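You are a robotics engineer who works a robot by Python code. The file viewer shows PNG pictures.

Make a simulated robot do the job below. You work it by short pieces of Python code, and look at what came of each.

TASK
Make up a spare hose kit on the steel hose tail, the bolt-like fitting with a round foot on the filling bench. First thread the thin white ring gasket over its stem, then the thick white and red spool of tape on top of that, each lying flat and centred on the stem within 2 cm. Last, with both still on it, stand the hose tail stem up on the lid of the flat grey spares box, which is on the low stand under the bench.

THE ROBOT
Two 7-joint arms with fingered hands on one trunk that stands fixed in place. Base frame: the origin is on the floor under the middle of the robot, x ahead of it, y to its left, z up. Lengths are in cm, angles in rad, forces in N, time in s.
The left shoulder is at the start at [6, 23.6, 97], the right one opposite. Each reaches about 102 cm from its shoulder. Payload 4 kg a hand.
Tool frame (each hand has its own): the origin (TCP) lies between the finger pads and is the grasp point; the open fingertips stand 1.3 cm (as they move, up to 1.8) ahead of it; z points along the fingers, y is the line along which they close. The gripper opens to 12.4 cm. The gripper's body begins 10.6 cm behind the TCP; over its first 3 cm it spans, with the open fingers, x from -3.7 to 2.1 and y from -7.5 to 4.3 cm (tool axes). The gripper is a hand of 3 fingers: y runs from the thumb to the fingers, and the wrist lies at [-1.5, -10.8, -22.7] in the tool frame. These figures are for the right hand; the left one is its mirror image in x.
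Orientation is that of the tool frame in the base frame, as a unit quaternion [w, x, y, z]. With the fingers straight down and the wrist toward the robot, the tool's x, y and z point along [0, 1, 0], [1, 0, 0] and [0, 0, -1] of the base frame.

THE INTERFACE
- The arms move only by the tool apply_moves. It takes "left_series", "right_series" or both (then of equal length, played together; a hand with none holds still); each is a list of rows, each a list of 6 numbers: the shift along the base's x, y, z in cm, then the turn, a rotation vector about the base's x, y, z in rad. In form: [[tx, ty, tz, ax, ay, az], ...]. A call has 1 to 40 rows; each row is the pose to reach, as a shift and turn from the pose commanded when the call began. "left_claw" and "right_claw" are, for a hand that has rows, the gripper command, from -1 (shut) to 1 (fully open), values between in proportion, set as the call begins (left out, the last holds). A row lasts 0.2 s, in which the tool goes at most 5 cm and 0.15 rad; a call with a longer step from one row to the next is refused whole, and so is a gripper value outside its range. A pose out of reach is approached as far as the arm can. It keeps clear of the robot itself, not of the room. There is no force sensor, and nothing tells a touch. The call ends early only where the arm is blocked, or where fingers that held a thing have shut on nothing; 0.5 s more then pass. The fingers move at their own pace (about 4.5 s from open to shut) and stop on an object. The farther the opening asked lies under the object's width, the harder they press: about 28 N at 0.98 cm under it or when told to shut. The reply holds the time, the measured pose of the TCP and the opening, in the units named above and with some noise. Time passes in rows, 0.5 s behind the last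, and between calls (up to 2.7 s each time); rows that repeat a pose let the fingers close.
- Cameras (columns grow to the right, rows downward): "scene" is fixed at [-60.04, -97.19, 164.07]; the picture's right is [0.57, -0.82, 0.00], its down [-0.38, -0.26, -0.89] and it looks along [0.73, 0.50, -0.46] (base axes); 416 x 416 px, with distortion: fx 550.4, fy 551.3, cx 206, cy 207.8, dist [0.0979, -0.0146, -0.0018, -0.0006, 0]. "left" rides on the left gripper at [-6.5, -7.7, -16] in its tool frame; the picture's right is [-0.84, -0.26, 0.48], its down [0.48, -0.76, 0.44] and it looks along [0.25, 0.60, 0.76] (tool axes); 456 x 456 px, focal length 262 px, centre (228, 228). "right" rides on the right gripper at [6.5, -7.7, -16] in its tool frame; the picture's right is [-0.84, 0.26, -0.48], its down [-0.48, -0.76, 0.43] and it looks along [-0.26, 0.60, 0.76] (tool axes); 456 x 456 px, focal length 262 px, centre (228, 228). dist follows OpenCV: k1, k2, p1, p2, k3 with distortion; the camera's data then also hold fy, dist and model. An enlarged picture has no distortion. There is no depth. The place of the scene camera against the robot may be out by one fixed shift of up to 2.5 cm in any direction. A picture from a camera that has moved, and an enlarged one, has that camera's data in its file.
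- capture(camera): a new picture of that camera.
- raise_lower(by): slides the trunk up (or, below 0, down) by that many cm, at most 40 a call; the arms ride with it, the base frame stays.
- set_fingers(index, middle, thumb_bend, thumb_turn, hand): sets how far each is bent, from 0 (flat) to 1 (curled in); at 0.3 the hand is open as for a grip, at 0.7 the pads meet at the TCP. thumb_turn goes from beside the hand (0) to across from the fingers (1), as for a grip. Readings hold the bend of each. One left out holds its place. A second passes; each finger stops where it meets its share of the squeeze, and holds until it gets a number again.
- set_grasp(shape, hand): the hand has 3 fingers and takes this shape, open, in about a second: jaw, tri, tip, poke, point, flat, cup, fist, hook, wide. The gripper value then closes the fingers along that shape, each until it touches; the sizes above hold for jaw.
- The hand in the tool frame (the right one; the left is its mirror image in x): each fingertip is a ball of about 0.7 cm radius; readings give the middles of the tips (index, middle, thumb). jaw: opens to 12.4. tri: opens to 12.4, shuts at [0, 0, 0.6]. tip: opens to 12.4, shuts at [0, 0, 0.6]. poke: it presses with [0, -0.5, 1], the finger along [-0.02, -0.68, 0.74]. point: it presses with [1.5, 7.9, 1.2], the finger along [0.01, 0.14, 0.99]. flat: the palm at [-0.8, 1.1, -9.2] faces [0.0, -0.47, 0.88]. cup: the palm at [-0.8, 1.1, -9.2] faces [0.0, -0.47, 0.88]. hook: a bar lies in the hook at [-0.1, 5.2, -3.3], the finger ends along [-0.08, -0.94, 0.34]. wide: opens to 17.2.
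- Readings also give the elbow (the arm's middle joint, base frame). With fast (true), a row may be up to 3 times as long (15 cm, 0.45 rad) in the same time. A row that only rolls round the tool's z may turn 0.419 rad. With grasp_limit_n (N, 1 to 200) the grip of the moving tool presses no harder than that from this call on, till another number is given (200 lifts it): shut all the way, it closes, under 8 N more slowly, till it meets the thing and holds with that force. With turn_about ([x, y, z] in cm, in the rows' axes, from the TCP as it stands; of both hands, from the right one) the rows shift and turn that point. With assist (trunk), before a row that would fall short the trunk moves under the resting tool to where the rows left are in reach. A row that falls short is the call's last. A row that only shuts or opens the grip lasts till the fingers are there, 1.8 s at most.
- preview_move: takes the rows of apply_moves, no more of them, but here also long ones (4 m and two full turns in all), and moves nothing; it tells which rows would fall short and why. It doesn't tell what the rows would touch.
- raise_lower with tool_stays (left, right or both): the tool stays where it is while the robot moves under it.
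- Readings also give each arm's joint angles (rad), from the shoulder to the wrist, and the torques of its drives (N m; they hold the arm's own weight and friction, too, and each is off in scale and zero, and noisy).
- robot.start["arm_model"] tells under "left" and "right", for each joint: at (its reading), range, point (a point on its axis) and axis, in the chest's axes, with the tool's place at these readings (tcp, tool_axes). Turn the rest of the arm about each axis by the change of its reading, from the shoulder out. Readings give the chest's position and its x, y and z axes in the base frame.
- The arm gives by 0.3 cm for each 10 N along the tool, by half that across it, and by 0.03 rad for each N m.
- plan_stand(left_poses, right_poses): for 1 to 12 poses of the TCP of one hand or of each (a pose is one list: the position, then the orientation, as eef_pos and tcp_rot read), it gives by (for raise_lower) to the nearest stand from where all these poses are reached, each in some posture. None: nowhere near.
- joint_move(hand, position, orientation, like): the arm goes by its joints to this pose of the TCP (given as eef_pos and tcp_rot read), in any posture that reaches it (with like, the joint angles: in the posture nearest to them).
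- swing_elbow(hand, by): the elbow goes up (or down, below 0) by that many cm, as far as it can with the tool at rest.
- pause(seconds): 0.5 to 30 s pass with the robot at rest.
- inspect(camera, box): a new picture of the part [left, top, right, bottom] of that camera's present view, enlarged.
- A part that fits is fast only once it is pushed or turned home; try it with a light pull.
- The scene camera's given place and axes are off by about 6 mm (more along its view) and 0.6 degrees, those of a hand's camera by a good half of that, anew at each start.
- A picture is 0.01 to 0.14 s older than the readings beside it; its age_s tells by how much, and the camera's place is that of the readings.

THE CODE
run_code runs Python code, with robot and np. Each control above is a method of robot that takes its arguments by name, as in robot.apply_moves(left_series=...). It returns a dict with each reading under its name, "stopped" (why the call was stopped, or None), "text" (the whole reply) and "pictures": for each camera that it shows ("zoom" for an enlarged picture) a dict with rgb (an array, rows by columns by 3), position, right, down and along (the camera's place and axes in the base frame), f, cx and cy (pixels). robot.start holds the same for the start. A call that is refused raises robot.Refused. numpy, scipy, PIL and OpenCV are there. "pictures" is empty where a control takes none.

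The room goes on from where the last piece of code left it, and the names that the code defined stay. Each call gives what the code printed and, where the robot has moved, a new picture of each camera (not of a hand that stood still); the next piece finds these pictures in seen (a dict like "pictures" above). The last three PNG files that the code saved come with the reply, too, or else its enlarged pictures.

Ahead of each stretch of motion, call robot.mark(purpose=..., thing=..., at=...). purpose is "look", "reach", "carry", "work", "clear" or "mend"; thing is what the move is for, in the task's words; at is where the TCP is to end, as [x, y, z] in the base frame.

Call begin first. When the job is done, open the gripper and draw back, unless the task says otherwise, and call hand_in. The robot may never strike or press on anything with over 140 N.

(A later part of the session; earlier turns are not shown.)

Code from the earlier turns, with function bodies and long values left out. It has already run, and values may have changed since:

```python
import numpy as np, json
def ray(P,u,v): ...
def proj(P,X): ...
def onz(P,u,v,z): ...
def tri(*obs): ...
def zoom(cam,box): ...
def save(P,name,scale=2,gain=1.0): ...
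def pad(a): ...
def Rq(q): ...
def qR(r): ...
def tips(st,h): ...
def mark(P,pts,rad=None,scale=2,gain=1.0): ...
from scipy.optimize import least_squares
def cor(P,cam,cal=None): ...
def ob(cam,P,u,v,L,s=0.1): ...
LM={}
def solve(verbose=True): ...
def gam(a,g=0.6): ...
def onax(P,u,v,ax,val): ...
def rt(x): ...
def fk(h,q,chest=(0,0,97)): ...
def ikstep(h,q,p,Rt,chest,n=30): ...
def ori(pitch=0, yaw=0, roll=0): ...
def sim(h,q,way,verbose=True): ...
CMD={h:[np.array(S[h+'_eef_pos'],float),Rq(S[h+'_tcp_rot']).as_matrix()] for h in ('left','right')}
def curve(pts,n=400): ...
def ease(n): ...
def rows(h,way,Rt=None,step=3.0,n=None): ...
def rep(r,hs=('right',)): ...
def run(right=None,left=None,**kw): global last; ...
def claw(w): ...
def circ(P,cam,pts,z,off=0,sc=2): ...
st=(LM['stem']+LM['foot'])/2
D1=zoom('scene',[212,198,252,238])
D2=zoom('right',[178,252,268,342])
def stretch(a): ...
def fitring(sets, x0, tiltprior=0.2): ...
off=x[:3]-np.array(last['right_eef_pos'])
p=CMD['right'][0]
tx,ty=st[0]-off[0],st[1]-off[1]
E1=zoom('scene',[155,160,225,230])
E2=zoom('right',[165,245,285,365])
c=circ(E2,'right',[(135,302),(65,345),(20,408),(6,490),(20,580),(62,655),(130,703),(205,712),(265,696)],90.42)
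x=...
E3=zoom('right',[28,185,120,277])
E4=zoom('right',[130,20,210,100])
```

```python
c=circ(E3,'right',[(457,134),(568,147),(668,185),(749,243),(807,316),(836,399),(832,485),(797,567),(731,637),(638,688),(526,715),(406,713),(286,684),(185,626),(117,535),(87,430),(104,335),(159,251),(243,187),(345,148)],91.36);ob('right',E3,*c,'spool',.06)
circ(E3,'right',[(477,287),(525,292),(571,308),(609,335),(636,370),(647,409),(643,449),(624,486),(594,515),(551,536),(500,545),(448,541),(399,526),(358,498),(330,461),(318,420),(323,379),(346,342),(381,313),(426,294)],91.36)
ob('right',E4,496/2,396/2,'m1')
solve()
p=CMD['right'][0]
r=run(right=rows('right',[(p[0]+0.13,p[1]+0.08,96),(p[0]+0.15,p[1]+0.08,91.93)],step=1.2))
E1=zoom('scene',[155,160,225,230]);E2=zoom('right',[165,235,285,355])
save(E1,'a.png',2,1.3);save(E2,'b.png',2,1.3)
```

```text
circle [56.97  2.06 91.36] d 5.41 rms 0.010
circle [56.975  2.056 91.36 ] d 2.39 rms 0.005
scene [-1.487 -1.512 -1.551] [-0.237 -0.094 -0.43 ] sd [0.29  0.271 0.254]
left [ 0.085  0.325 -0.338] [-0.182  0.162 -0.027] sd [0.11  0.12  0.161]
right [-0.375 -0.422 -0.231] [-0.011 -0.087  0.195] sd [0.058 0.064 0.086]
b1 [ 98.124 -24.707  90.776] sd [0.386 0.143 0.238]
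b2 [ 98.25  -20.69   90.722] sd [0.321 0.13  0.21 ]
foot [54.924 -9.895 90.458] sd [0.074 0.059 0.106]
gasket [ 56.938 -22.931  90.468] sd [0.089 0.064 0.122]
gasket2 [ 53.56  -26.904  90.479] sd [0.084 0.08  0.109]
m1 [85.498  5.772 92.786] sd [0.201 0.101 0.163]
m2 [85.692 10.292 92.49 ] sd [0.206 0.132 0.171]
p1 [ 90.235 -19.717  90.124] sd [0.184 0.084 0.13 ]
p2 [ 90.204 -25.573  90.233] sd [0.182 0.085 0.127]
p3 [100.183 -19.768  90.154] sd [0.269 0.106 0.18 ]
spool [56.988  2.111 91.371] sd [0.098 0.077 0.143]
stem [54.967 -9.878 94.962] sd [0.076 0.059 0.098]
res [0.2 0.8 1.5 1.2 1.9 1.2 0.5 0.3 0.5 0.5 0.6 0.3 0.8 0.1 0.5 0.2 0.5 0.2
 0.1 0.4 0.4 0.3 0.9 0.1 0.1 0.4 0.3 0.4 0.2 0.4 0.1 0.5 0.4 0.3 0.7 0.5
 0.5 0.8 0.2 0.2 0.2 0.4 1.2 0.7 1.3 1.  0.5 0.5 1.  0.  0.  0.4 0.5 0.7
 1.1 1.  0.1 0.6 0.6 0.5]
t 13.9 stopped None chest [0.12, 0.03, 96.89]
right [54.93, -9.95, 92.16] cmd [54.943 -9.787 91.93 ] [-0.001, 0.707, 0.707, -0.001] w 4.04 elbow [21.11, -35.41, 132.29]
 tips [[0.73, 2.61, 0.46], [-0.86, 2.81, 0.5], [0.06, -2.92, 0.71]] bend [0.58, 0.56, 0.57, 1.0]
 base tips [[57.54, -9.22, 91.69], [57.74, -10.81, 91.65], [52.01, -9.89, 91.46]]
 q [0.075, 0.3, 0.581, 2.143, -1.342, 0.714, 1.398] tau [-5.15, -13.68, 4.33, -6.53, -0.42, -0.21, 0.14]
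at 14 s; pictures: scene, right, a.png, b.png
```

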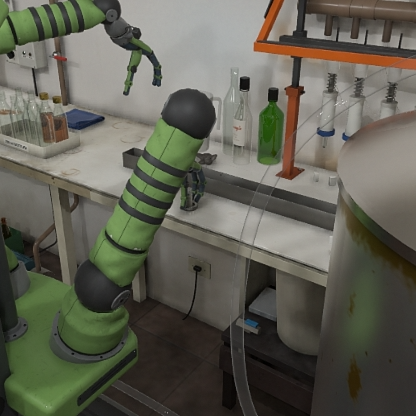

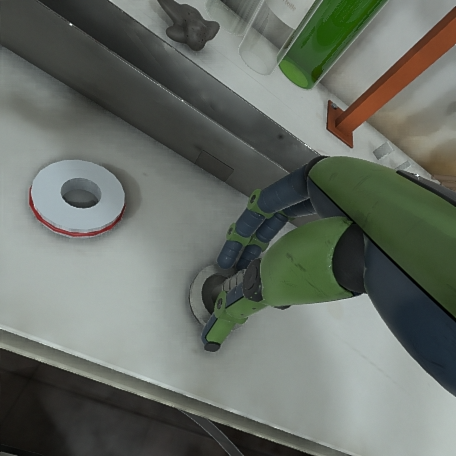

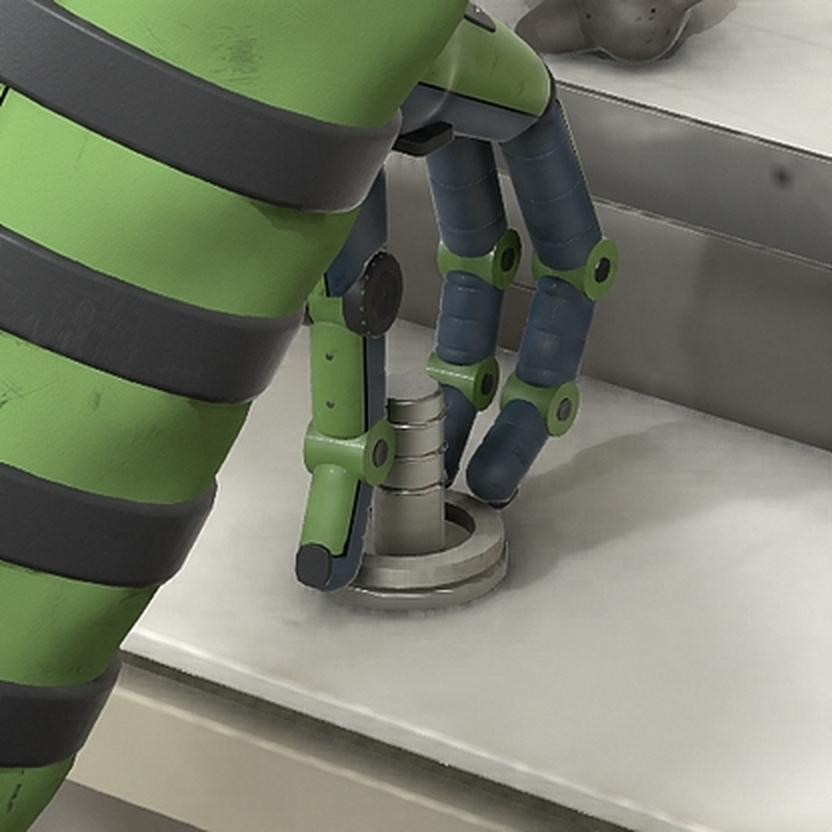

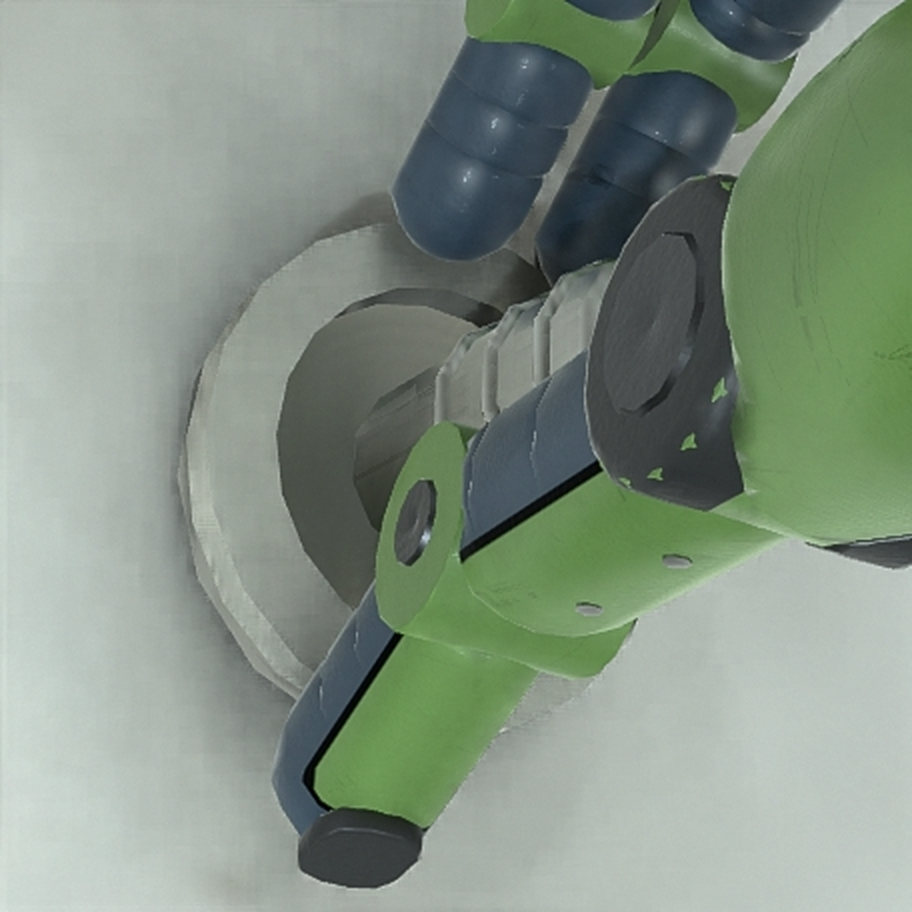

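```python
p=CMD['right'][0];sp=LM['spool']
robot.mark(purpose='clear',thing='thin white ring gasket',at=[float(v) for v in p])
r=run(right=[[0,0,0,0,0,0]],right_claw=claw(5.8))
robot.mark(purpose='reach',thing='white and red spool of tape',at=[float(sp[0]),float(sp[1]),91.5])
r=run(right=rows('right',[(p[0],p[1]+0.5,94.6),(sp[0],sp[1]-0.5,95.2),(sp[0]+0.02,sp[1]+0.1,93.6)],step=2.5),right_claw=claw(7.6))
E1=zoom('scene',[145,160,215,230]);E2=zoom('right',[150,240,270,360])
save(E1,'a.png',2,1.3);save(E2,'b.png',2,1.3)
```

```text
t 15.0 stopped None chest [0.12, 0.03, 96.89]
right [54.92, -9.94, 92.14] cmd [54.943 -9.787 91.93 ] [-0.001, 0.707, 0.707, -0.001] w 5.68 elbow [21.11, -35.41, 132.29]
 tips [[0.78, 3.59, 0.54], [-0.78, 3.65, 0.54], [-0.04, -3.76, 0.68]] bend [0.52, 0.51, 0.51, 1.0]
 base tips [[58.51, -9.16, 91.59], [58.57, -10.72, 91.59], [51.16, -9.98, 91.47]]
 q [0.075, 0.3, 0.581, 2.143, -1.342, 0.714, 1.398] tau [-4.89, -13.99, 4.64, -7.02, -0.34, -0.13, 0.09]
t 17.1 stopped None chest [0.21, 0.04, 96.95]
right [57.03, 1.99, 93.7] cmd [57.008  2.211 93.6  ] [-0.001, 0.708, 0.707, -0.001] w 7.68 elbow [28.21, -29.43, 129.77]
 tips [[0.82, 4.51, 0.43], [-0.88, 4.47, 0.51], [0.05, -4.59, 0.66]] bend [0.46, 0.46, 0.45, 1.0]
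 base tips [[61.54, 2.8, 93.26], [61.5, 1.1, 93.18], [52.44, 2.05, 93.05]]
 q [-0.148, 0.529, 0.614, 1.915, -1.346, 0.942, 1.487] tau [-6.22, -17.02, 5.47, -6.64, -0.55, -0.15, 0.14]
at 17 s; pictures: scene, right, a.png, b.png
```

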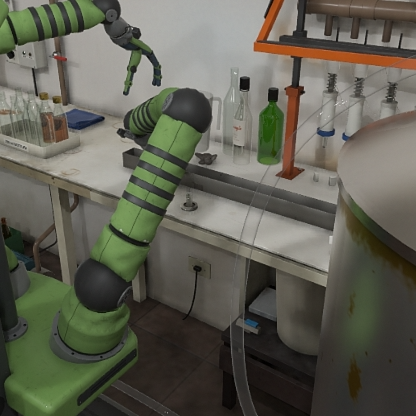

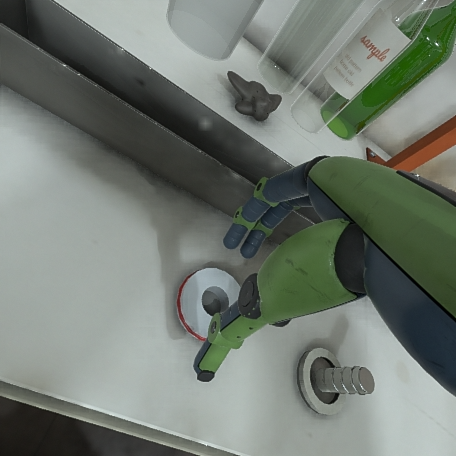

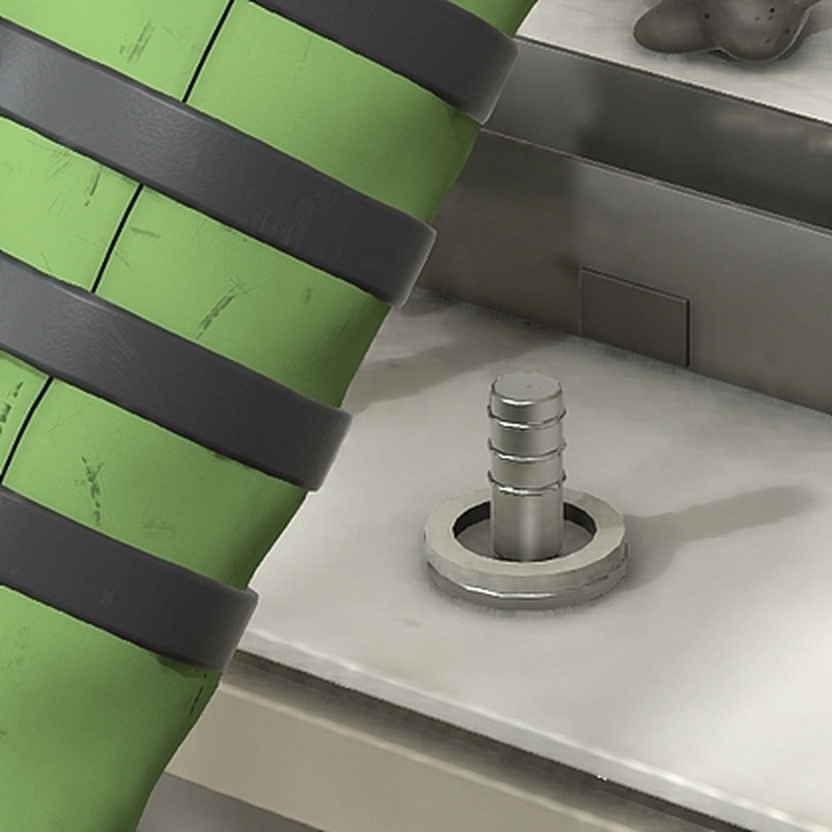

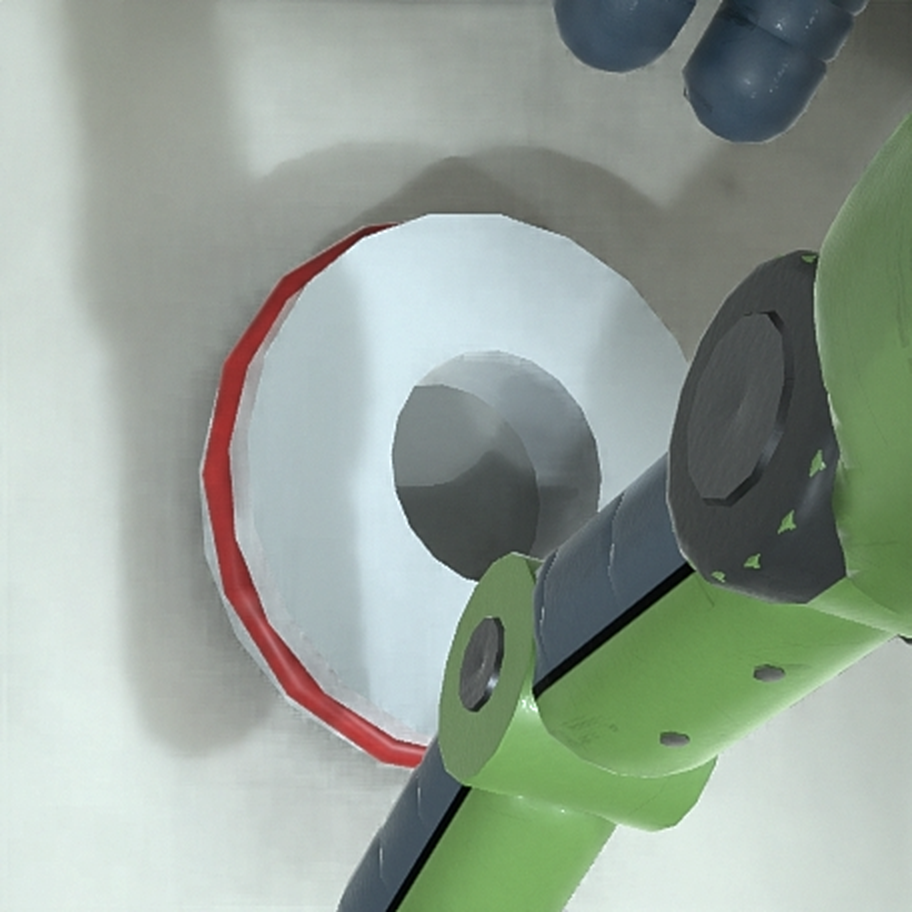

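```python
c=circ(E2,'right',[(428,215),(500,214),(571,237),(636,285),(684,351),(360,240),(303,290),(263,360),(247,442),(255,535),(290,620),(350,692)],91.37);ob('right',E2,*c,'spool',.06)
circ(E2,'right',[(465,352),(500,351),(532,363),(561,386),(584,418),(597,456),(600,494),(435,365),(411,388),(396,420),(393,457),(399,497),(416,534),(443,563),(472,581)],91.37)
E5=zoom('right',[290,335,380,425]);E6=E1
p=CMD['right'][0]
r=run(right=rows('right',[(p[0]-0.03,p[1]+0.05,91.32)],step=1.0),right_claw=claw(6.9))
E2=zoom('right',[160,235,280,355])
save(E5,'a.png',2,1.3);save(E2,'b.png',2,1.3)
```

```text
circle [57.084  2.102 91.37 ] d 5.47 rms 0.007
circle [57.094  2.134 91.37 ] d 2.38 rms 0.012
t 18.4 stopped None chest [0.21, 0.04, 96.95]
right [56.85, 2.21, 91.64] cmd [56.978  2.261 91.32 ] [-0.001, 0.708, 0.707, -0.001] w 6.76 elbow [29.08, -29.27, 129.12]
 tips [[0.78, 4.08, 0.47], [-0.87, 4.14, 0.53], [-0.06, -4.17, 0.64]] bend [0.48, 0.48, 0.48, 1.0]
 base tips [[60.93, 2.98, 91.16], [60.99, 1.33, 91.1], [52.68, 2.16, 91.01]]
 q [-0.155, 0.552, 0.59, 1.944, -1.396, 0.918, 1.545] tau [-6.56, -16.84, 5.52, -6.42, -0.55, 0.01, 0.14]
at 18 s; pictures: scene, right, a.png, b.png
```

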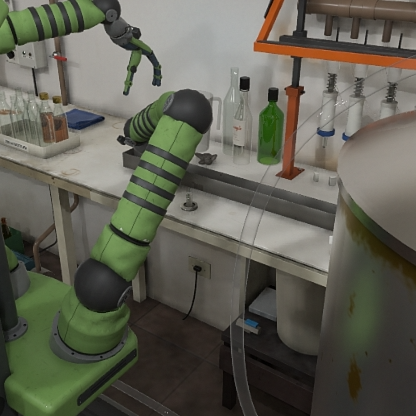

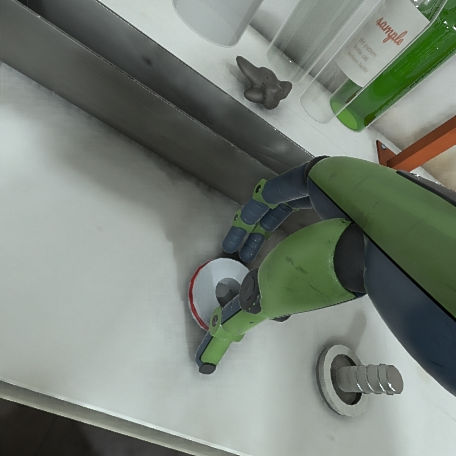

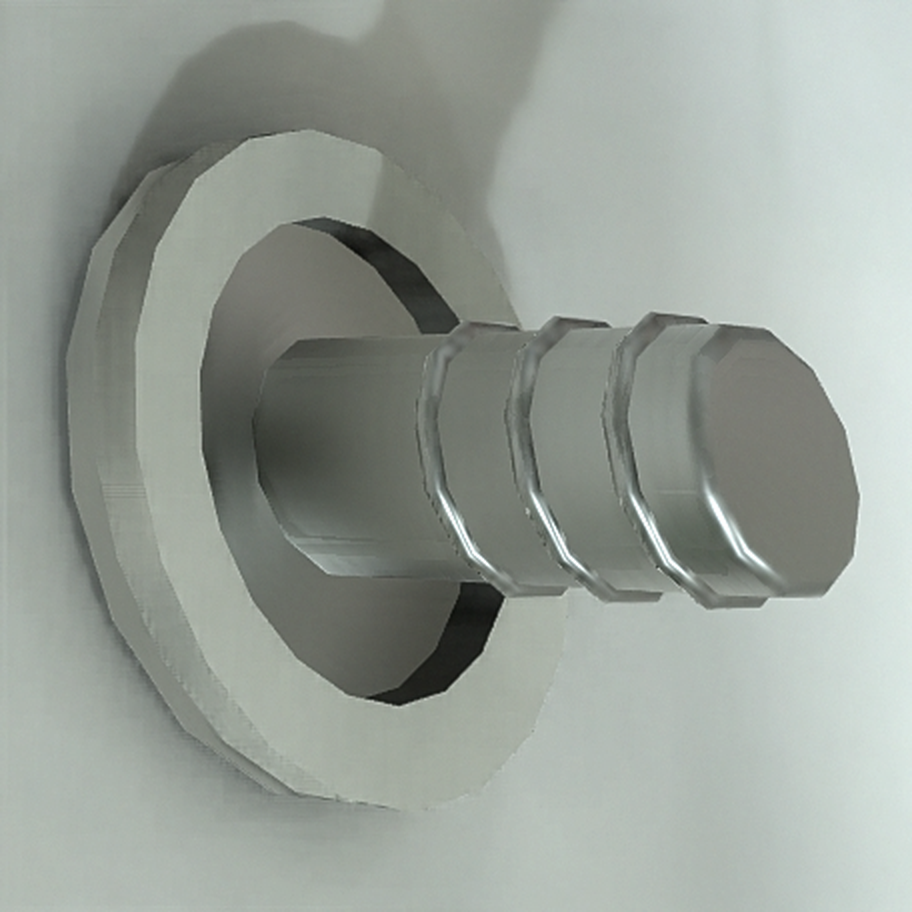

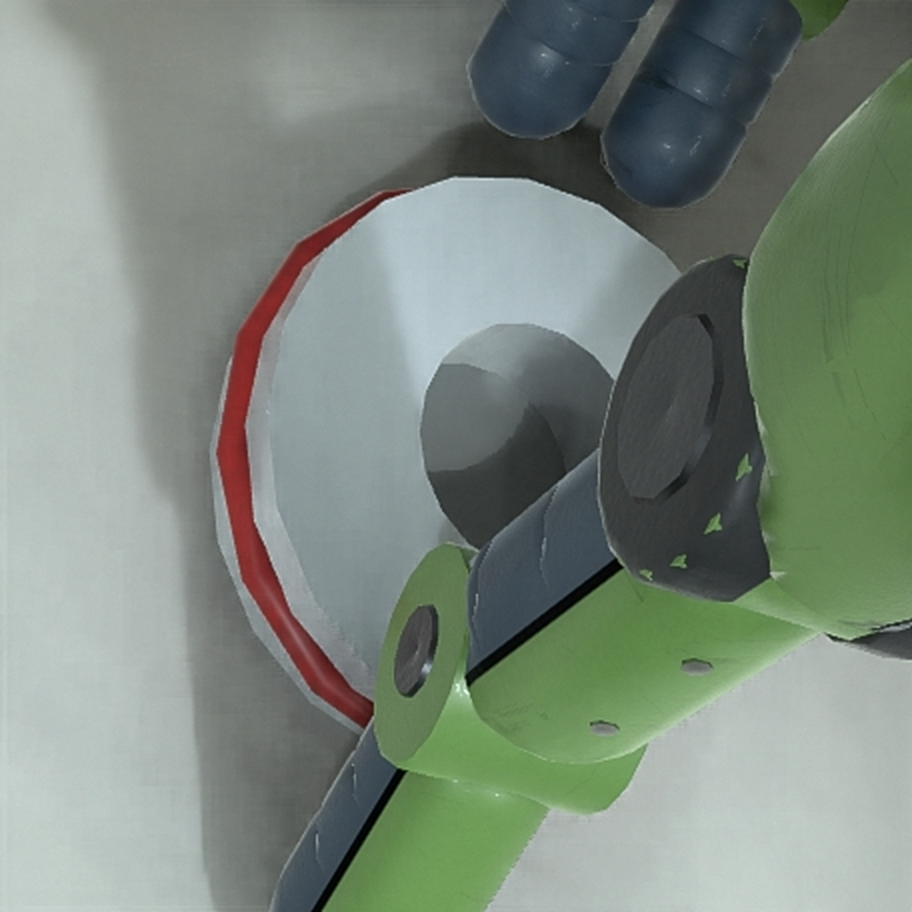

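```python
c=circ(E5,'right',[(725,325),(768,330),(812,372),(845,430),(859,495),(852,557),(822,597),(780,592),(740,548),(708,490),(697,420),(703,360)],94.88);ob('right',E5,*c,'stem2',.06)
ob('scene',E6,527.5/2,389/2,'stem2',.06)
circ(E5,'right',[(285,223),(325,217),(370,229),(415,262),(455,318),(503,598),(481,655),(446,692),(400,706),(348,694),(298,658),(255,602),(222,530),(203,455),(200,378),(215,308),(244,255)],90.98)
solve(False);print(LM['stem2'],LM['spool'])
r=run(right=[[0.1,-0.03,-0.13,0,0,0]]+[[0.17,-0.05,-0.22,0,0,0]]*5,right_claw=claw(4.2),grasp_limit_n=10)
E2=zoom('right',[160,235,280,355]);save(E2,'b.png',2,1.3)
```

```text
circle [ 55.21  -10.053  94.88 ] d 1.74 rms 0.019
circle [55.179 -9.881 90.98 ] d 3.59 rms 0.011
[55.136 -9.934 94.911] [57.022  2.122 91.371]
t 19.7 stopped None chest [0.2, 0.04, 96.96]
right [56.96, 2.25, 91.46] cmd [57.148  2.211 91.1  ] [-0.001, 0.707, 0.707, -0.001] w 5.32 elbow [29.05, -29.08, 129.25]
 tips [[0.83, 3.29, 0.53], [-0.91, 3.37, 0.37], [-0.13, -3.59, 0.71]] bend [0.54, 0.53, 0.53, 1.0]
 base tips [[60.25, 3.08, 90.92], [60.33, 1.34, 91.08], [53.37, 2.12, 90.76]]
 q [-0.154, 0.553, 0.588, 1.943, -1.396, 0.916, 1.543] tau [-5.41, -16.19, 4.93, -5.74, -0.26, 0.11, 0.02]
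at 20 s; pictures: scene, right, b.png
```

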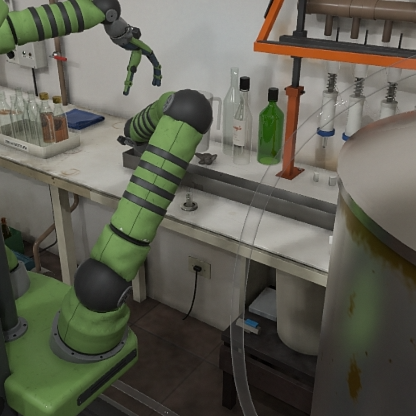

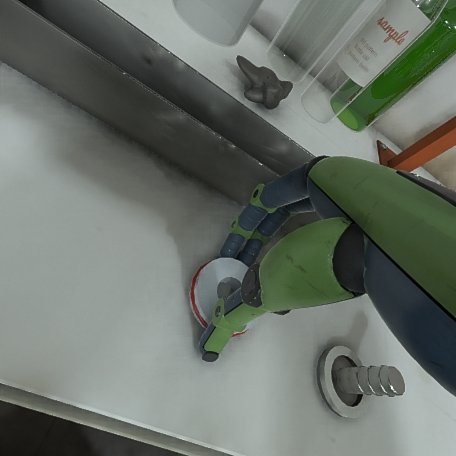

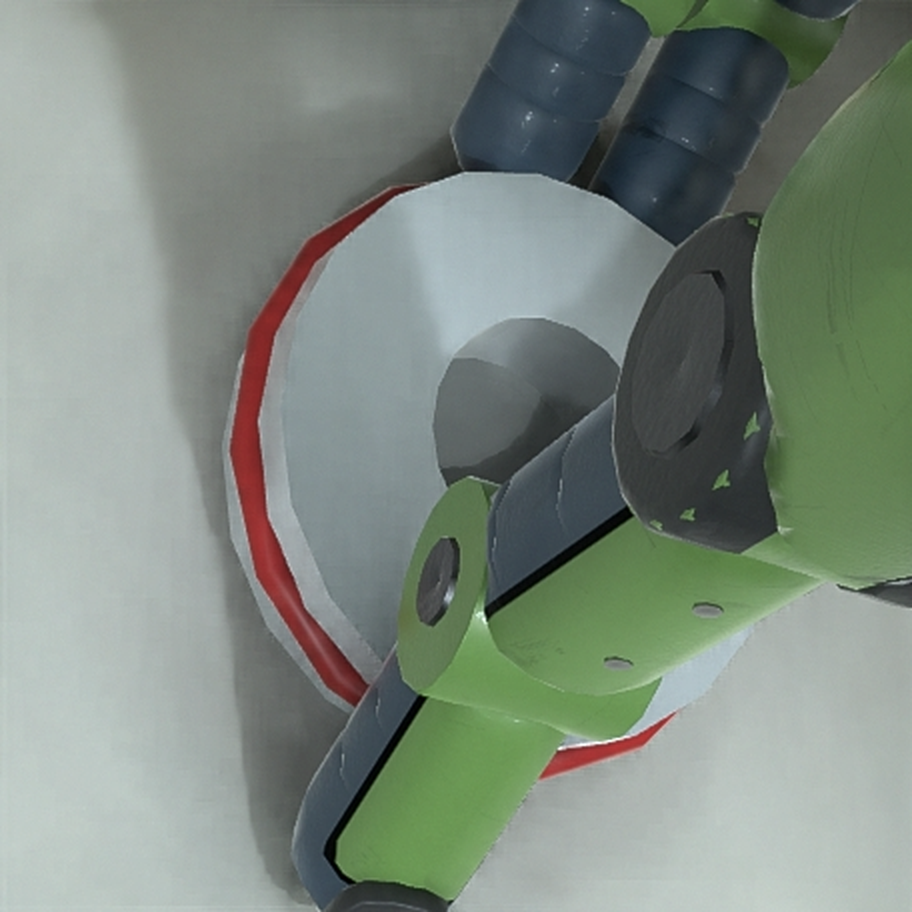

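```python
p=CMD['right'][0];st=LM['stem2']
robot.mark(purpose='carry',thing='white and red spool of tape',at=[float(st[0]),float(st[1]),92.5])
tx,ty=st[0]-0.02,st[1]+0.15
rw=rows('right',[(p[0]-0.2,p[1]-1,97.7),(tx,ty+3,97.7),(tx,ty,97.0)],step=2.0)
print((np.array(rw)[:,:3]+p).round(1))
r=run(right=rw)
E1=zoom('scene',[165,165,215,215]);E2=zoom('right',[165,245,275,355])
save(E1,'a.png',2,1.3);save(E2,'b.png',2,1.3)
```

```text
[[57.1  2.1 91.6]
 [57.1  2.  92.5]
 [57.   1.6 93.8]
 [56.8  0.8 95.5]
 [56.6 -0.4 96.9]
 [56.2 -2.  97.6]
 [55.8 -3.9 97.7]
 [55.5 -5.7 97.6]
 [55.3 -7.3 97.4]
 [55.2 -8.6 97.2]
 [55.1 -9.4 97.1]
 [55.1 -9.8 97. ]]
t 22.5 stopped None chest [0.19, 0.01, 96.93]
right [55.08, -9.81, 97.2] cmd [55.116 -9.784 97.   ] [-0.001, 0.707, 0.707, -0.001] w 5.34 elbow [18.65, -35.28, 132.95]
 tips [[0.83, 3.29, 0.53], [-0.91, 3.37, 0.37], [0.06, -3.56, 0.74]] bend [0.54, 0.53, 0.53, 1.0]
 base tips [[58.37, -8.98, 96.66], [58.45, -10.72, 96.82], [51.52, -9.75, 96.47]]
 q [0.087, 0.241, 0.63, 2.065, -1.169, 0.77, 1.225] tau [-4.29, -13.81, 4.58, -7.31, -0.28, -0.3, 0.06]
at 23 s; pictures: scene, right, a.png, b.png
```

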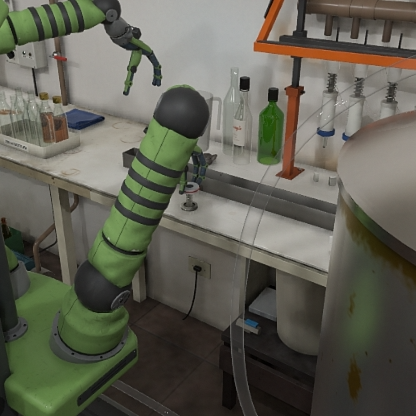

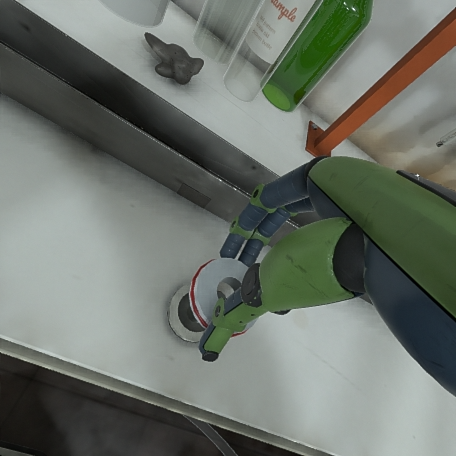

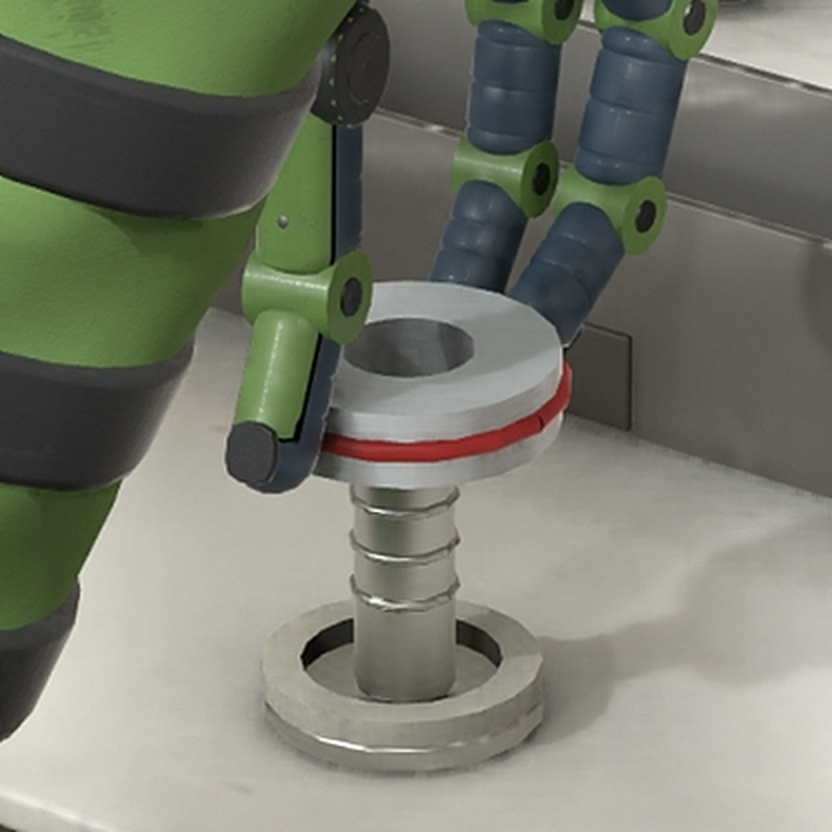

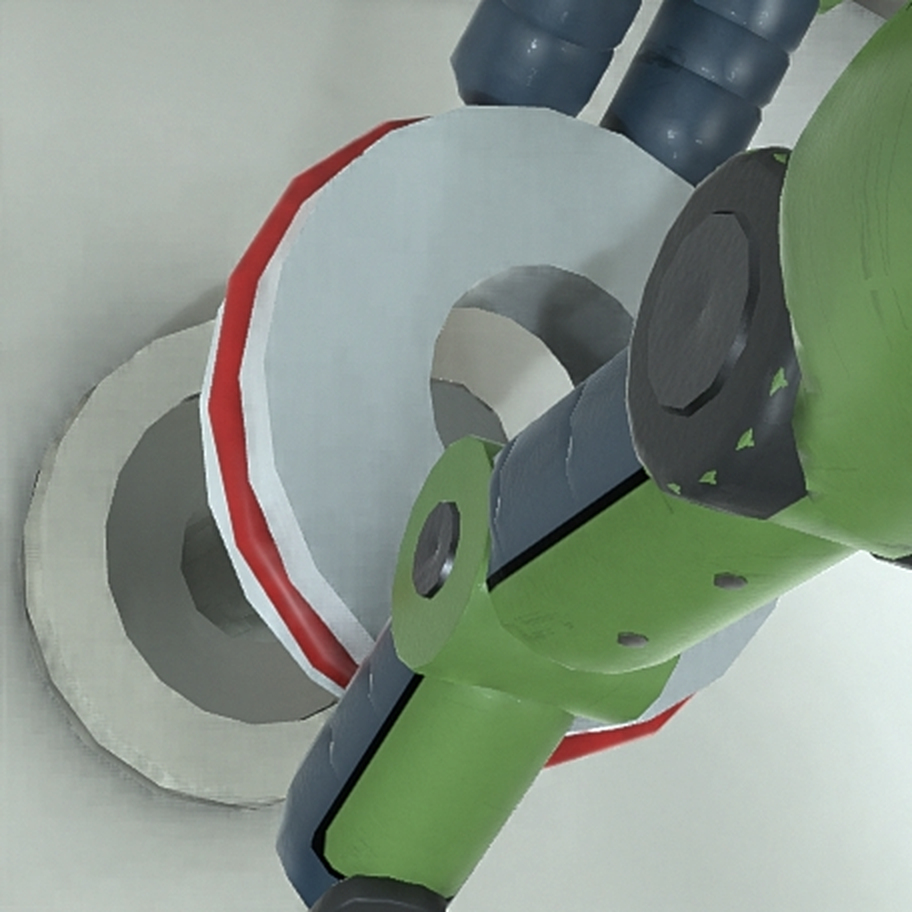

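```python
xs=fitring([(E2,'right',[(466,106),(549,108),(630,136),(690,184),(387,134),(324,191),(280,271),(266,366),(276,470),(316,568),(375,640),(755,635),(718,680),(650,718)],2.7,0,0),
 (E2,'right',[(513,266),(551,265),(588,280),(620,305),(477,282),(451,309),(434,346),(430,388),(438,432)],1.2,0,0),
 (E1,'scene',[(410,319),(474,347),(410,378),(343,349),(455,328),(455,369)],1.2,0,0),
 (E1,'scene',[(410,281),(500,294),(562,347),(400,417),(500,402)],2.7,0,0)],[55.1,-9.9,97.1])
xg=fitring([(E2,'right',[(197,393),(160,415),(128,450),(110,498),(106,555),(120,612),(152,664),(194,703),(245,723),(299,719),(333,703)],1.8,0,0),
 (E1,'scene',[(302,657),(501,657),(400,705),(330,624),(470,624),(335,693),(470,692)],1.8,0,0)],[55.1,-9.9,91],0.01)
xb=fitring([(E2,'right',[(192,524),(181,567),(196,612),(231,636),(209,512)],0.9,0,0),
 (E1,'scene',[(356,676),(455,676),(405,700)],0.9,0,0)],[55.1,-9.9,90.5],0.01)
q=cor(E2,'right')
for u,v in [(432,378),(465,387),(499,420)]: X=onz(q,u/2,v/2,94.9);print(X,np.linalg.norm(X[:2]-st[:2]),np.linalg.norm(X[:2]-xb[:2]))
print(st)
```

```text
ring [ 55.332 -10.02   97.063] tilt deg [-0.349 -0.142] rms 0.034
ring [55.182 -9.895 90.984] tilt deg [ 0.462 -0.971] rms 0.036
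ring [ 55.069 -10.046  90.71 ] tilt deg [-0.15  -0.111] rms 0.045
[55.998 -9.714 94.9  ] 0.8897393308860193 0.9868151719116619
[ 56.065 -10.067  94.9  ] 0.9386885484362921 0.9966557760084426
[ 55.914 -10.504  94.9  ] 0.9643671810060696 0.9612915416498911
[55.136 -9.934 94.911]
at 23 s; pictures: none, as the robot has not moved
```

```python
r=run(right=[[-0.1,0.0,-0.15,0,0,0],[-0.13,0.0,-0.45,0,0,0],[-0.13,0.0,-0.8,0,0,0],[-0.13,0.0,-1.1,0,0,0]])
E1=zoom('scene',[165,165,215,215]);E2=zoom('right',[165,245,275,355])
save(E1,'a.png',2,1.3);save(E2,'b.png',2,1.3)
```

```text
t 23.8 stopped None chest [0.19, 0.01, 96.93]
right [54.89, -9.88, 95.96] cmd [54.986 -9.784 95.9  ] [-0.001, 0.707, 0.707, -0.001] w 5.34 elbow [19.07, -35.4, 132.74]
 tips [[0.83, 3.29, 0.53], [-0.91, 3.37, 0.37], [0.06, -3.56, 0.74]] bend [0.54, 0.53, 0.53, 1.0]
 base tips [[58.18, -9.05, 95.42], [58.26, -10.79, 95.58], [51.33, -9.82, 95.23]]
 q [0.084, 0.248, 0.618, 2.087, -1.203, 0.752, 1.26] tau [-4.9, -13.13, 4.3, -7.16, -0.44, -0.31, 0.14]
at 24 s; pictures: scene, right, a.png, b.png
```

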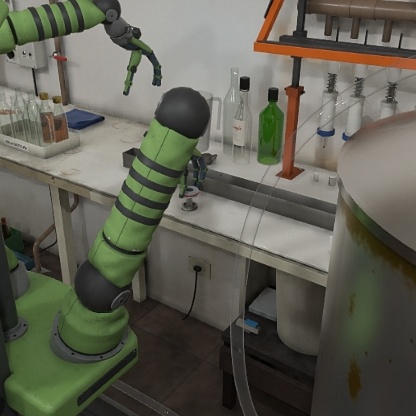

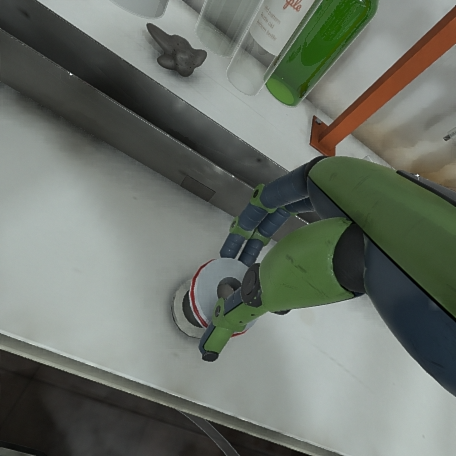

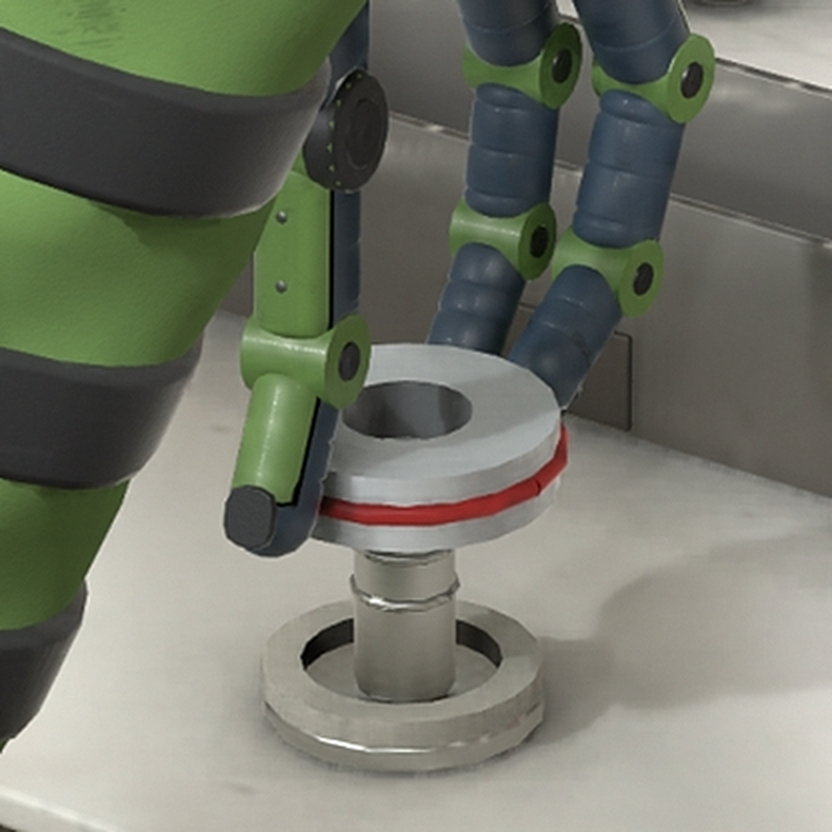

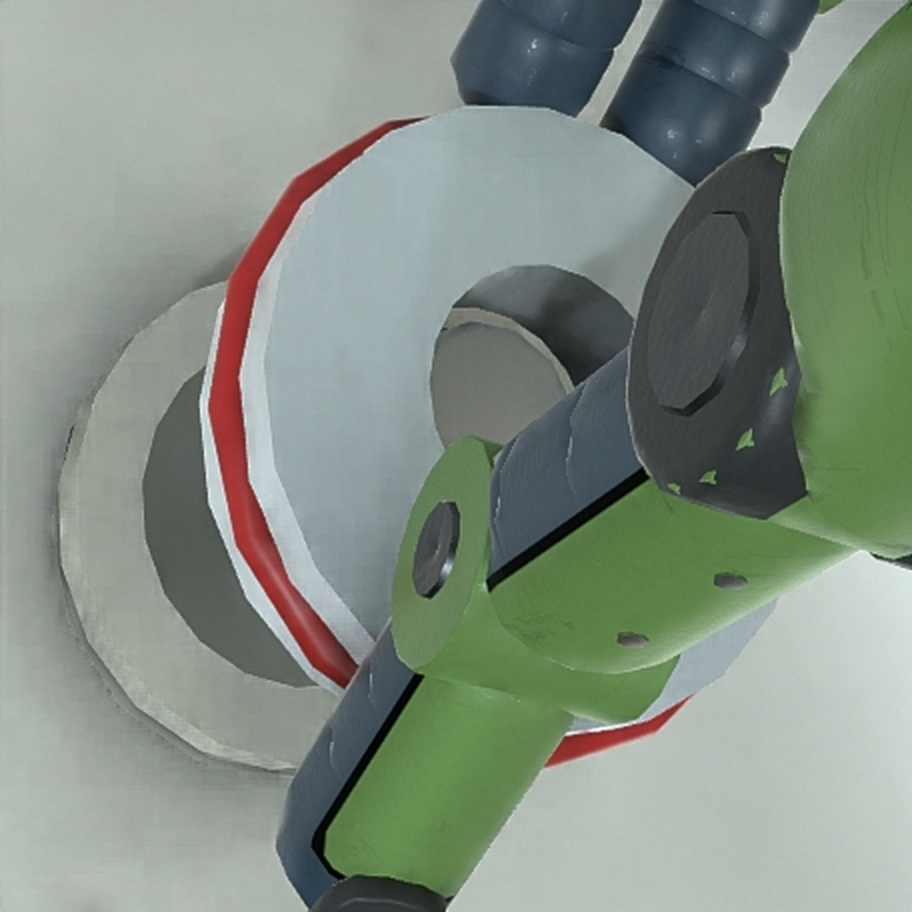

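```python
p=CMD['right'][0]
r=run(right=rows('right',[(p[0]-0.01,p[1]+0.04,92.3)],step=0.9))
E1=zoom('scene',[165,168,215,218]);E2=zoom('right',[165,245,275,355])
save(E1,'a.png',2,1.3);save(E2,'b.png',2,1.3)
```

```text
t 25.5 stopped None chest [0.18, 0.01, 96.93]
right [54.89, -9.85, 92.5] cmd [54.976 -9.744 92.3  ] [-0.001, 0.708, 0.707, -0.001] w 5.23 elbow [20.9, -35.66, 131.97]
 tips [[0.83, 3.29, 0.53], [-0.91, 3.38, 0.54], [-0.05, -3.46, 0.72]] bend [0.53, 0.52, 0.53, 1.0]
 base tips [[58.18, -9.02, 91.96], [58.27, -10.76, 91.95], [51.43, -9.9, 91.79]]
 q [0.098, 0.298, 0.611, 2.14, -1.335, 0.724, 1.389] tau [-5.02, -12.59, 4.02, -6.07, -0.32, -0.16, 0.11]
at 25 s; pictures: scene, right, a.png, b.png
```

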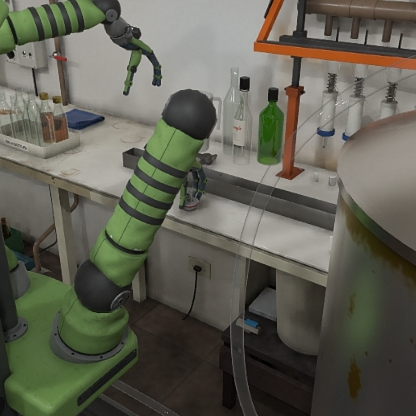

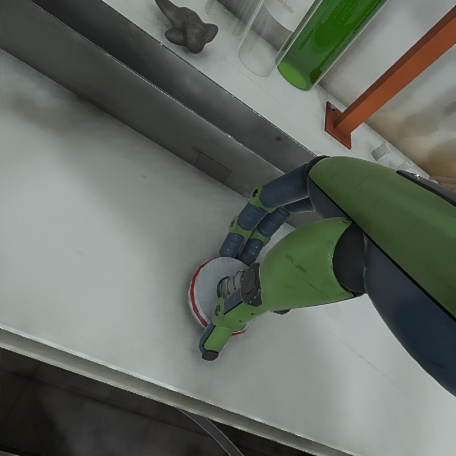

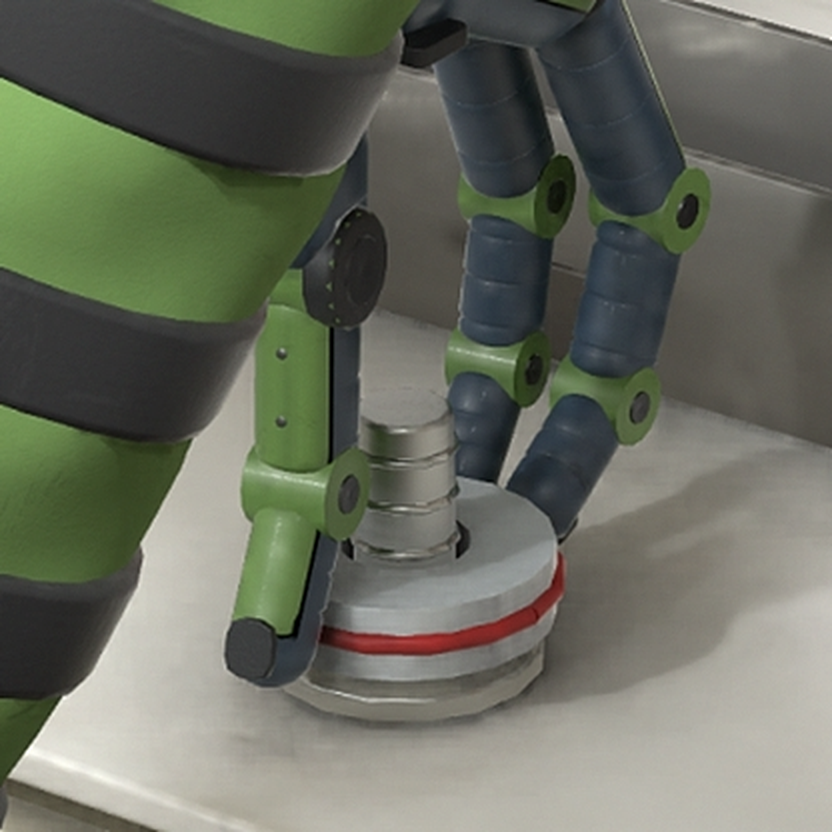

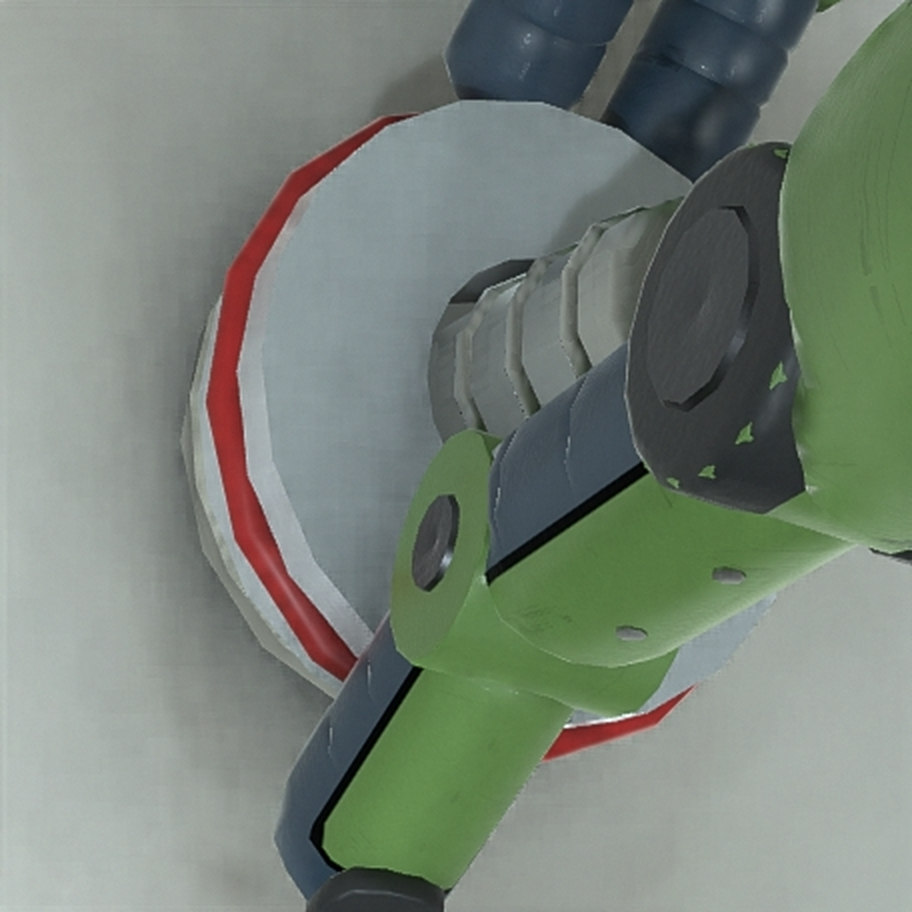

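```python
p=CMD['right'][0]
robot.mark(purpose='clear',thing='white and red spool of tape',at=[float(v) for v in p])
r=run(right=[[0,0,0,0,0,0]],right_claw=claw(6.4))
robot.mark(purpose='reach',thing='steel hose tail',at=[55.0,-9.95,94.2])
r=run(right=rows('right',[(p[0]+0.05,p[1]-0.08,94.08)],step=0.9))
E1=zoom('scene',[165,168,215,218]);E2=zoom('right',[165,245,275,355])
save(E1,'a.png',2,1.3);save(E2,'b.png',2,1.3)
```

```text
t 26.5 stopped None chest [0.19, 0.01, 96.92]
right [54.73, -9.93, 92.55] cmd [54.976 -9.744 92.3  ] [-0.001, 0.707, 0.707, -0.001] w 6.29 elbow [21.04, -35.66, 132.14]
 tips [[0.89, 3.9, 0.52], [-0.8, 4.01, 0.54], [0.0, -3.85, 0.62]] bend [0.49, 0.49, 0.5, 1.0]
 base tips [[58.63, -9.04, 92.02], [58.74, -10.73, 92.0], [50.88, -9.93, 91.94]]
 q [0.098, 0.3, 0.609, 2.142, -1.339, 0.724, 1.391] tau [-4.89, -14.02, 4.76, -6.96, -0.35, -0.17, 0.11]
t 27.6 stopped None chest [0.18, 0.01, 96.92]
right [54.86, -9.97, 94.25] cmd [55.026 -9.824 94.08 ] [-0.001, 0.707, 0.707, -0.001] w 6.29 elbow [19.94, -35.74, 132.56]
 tips [[0.89, 3.9, 0.52], [-0.8, 4.01, 0.54], [0.0, -3.85, 0.62]] bend [0.49, 0.49, 0.5, 1.0]
 base tips [[58.76, -9.08, 93.72], [58.87, -10.77, 93.7], [51.01, -9.97, 93.64]]
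 q [0.103, 0.274, 0.625, 2.114, -1.269, 0.738, 1.323] tau [-4.47, -13.74, 4.75, -7.41, -0.26, -0.11, 0.07]
at 28 s; pictures: scene, right, a.png, b.png
```

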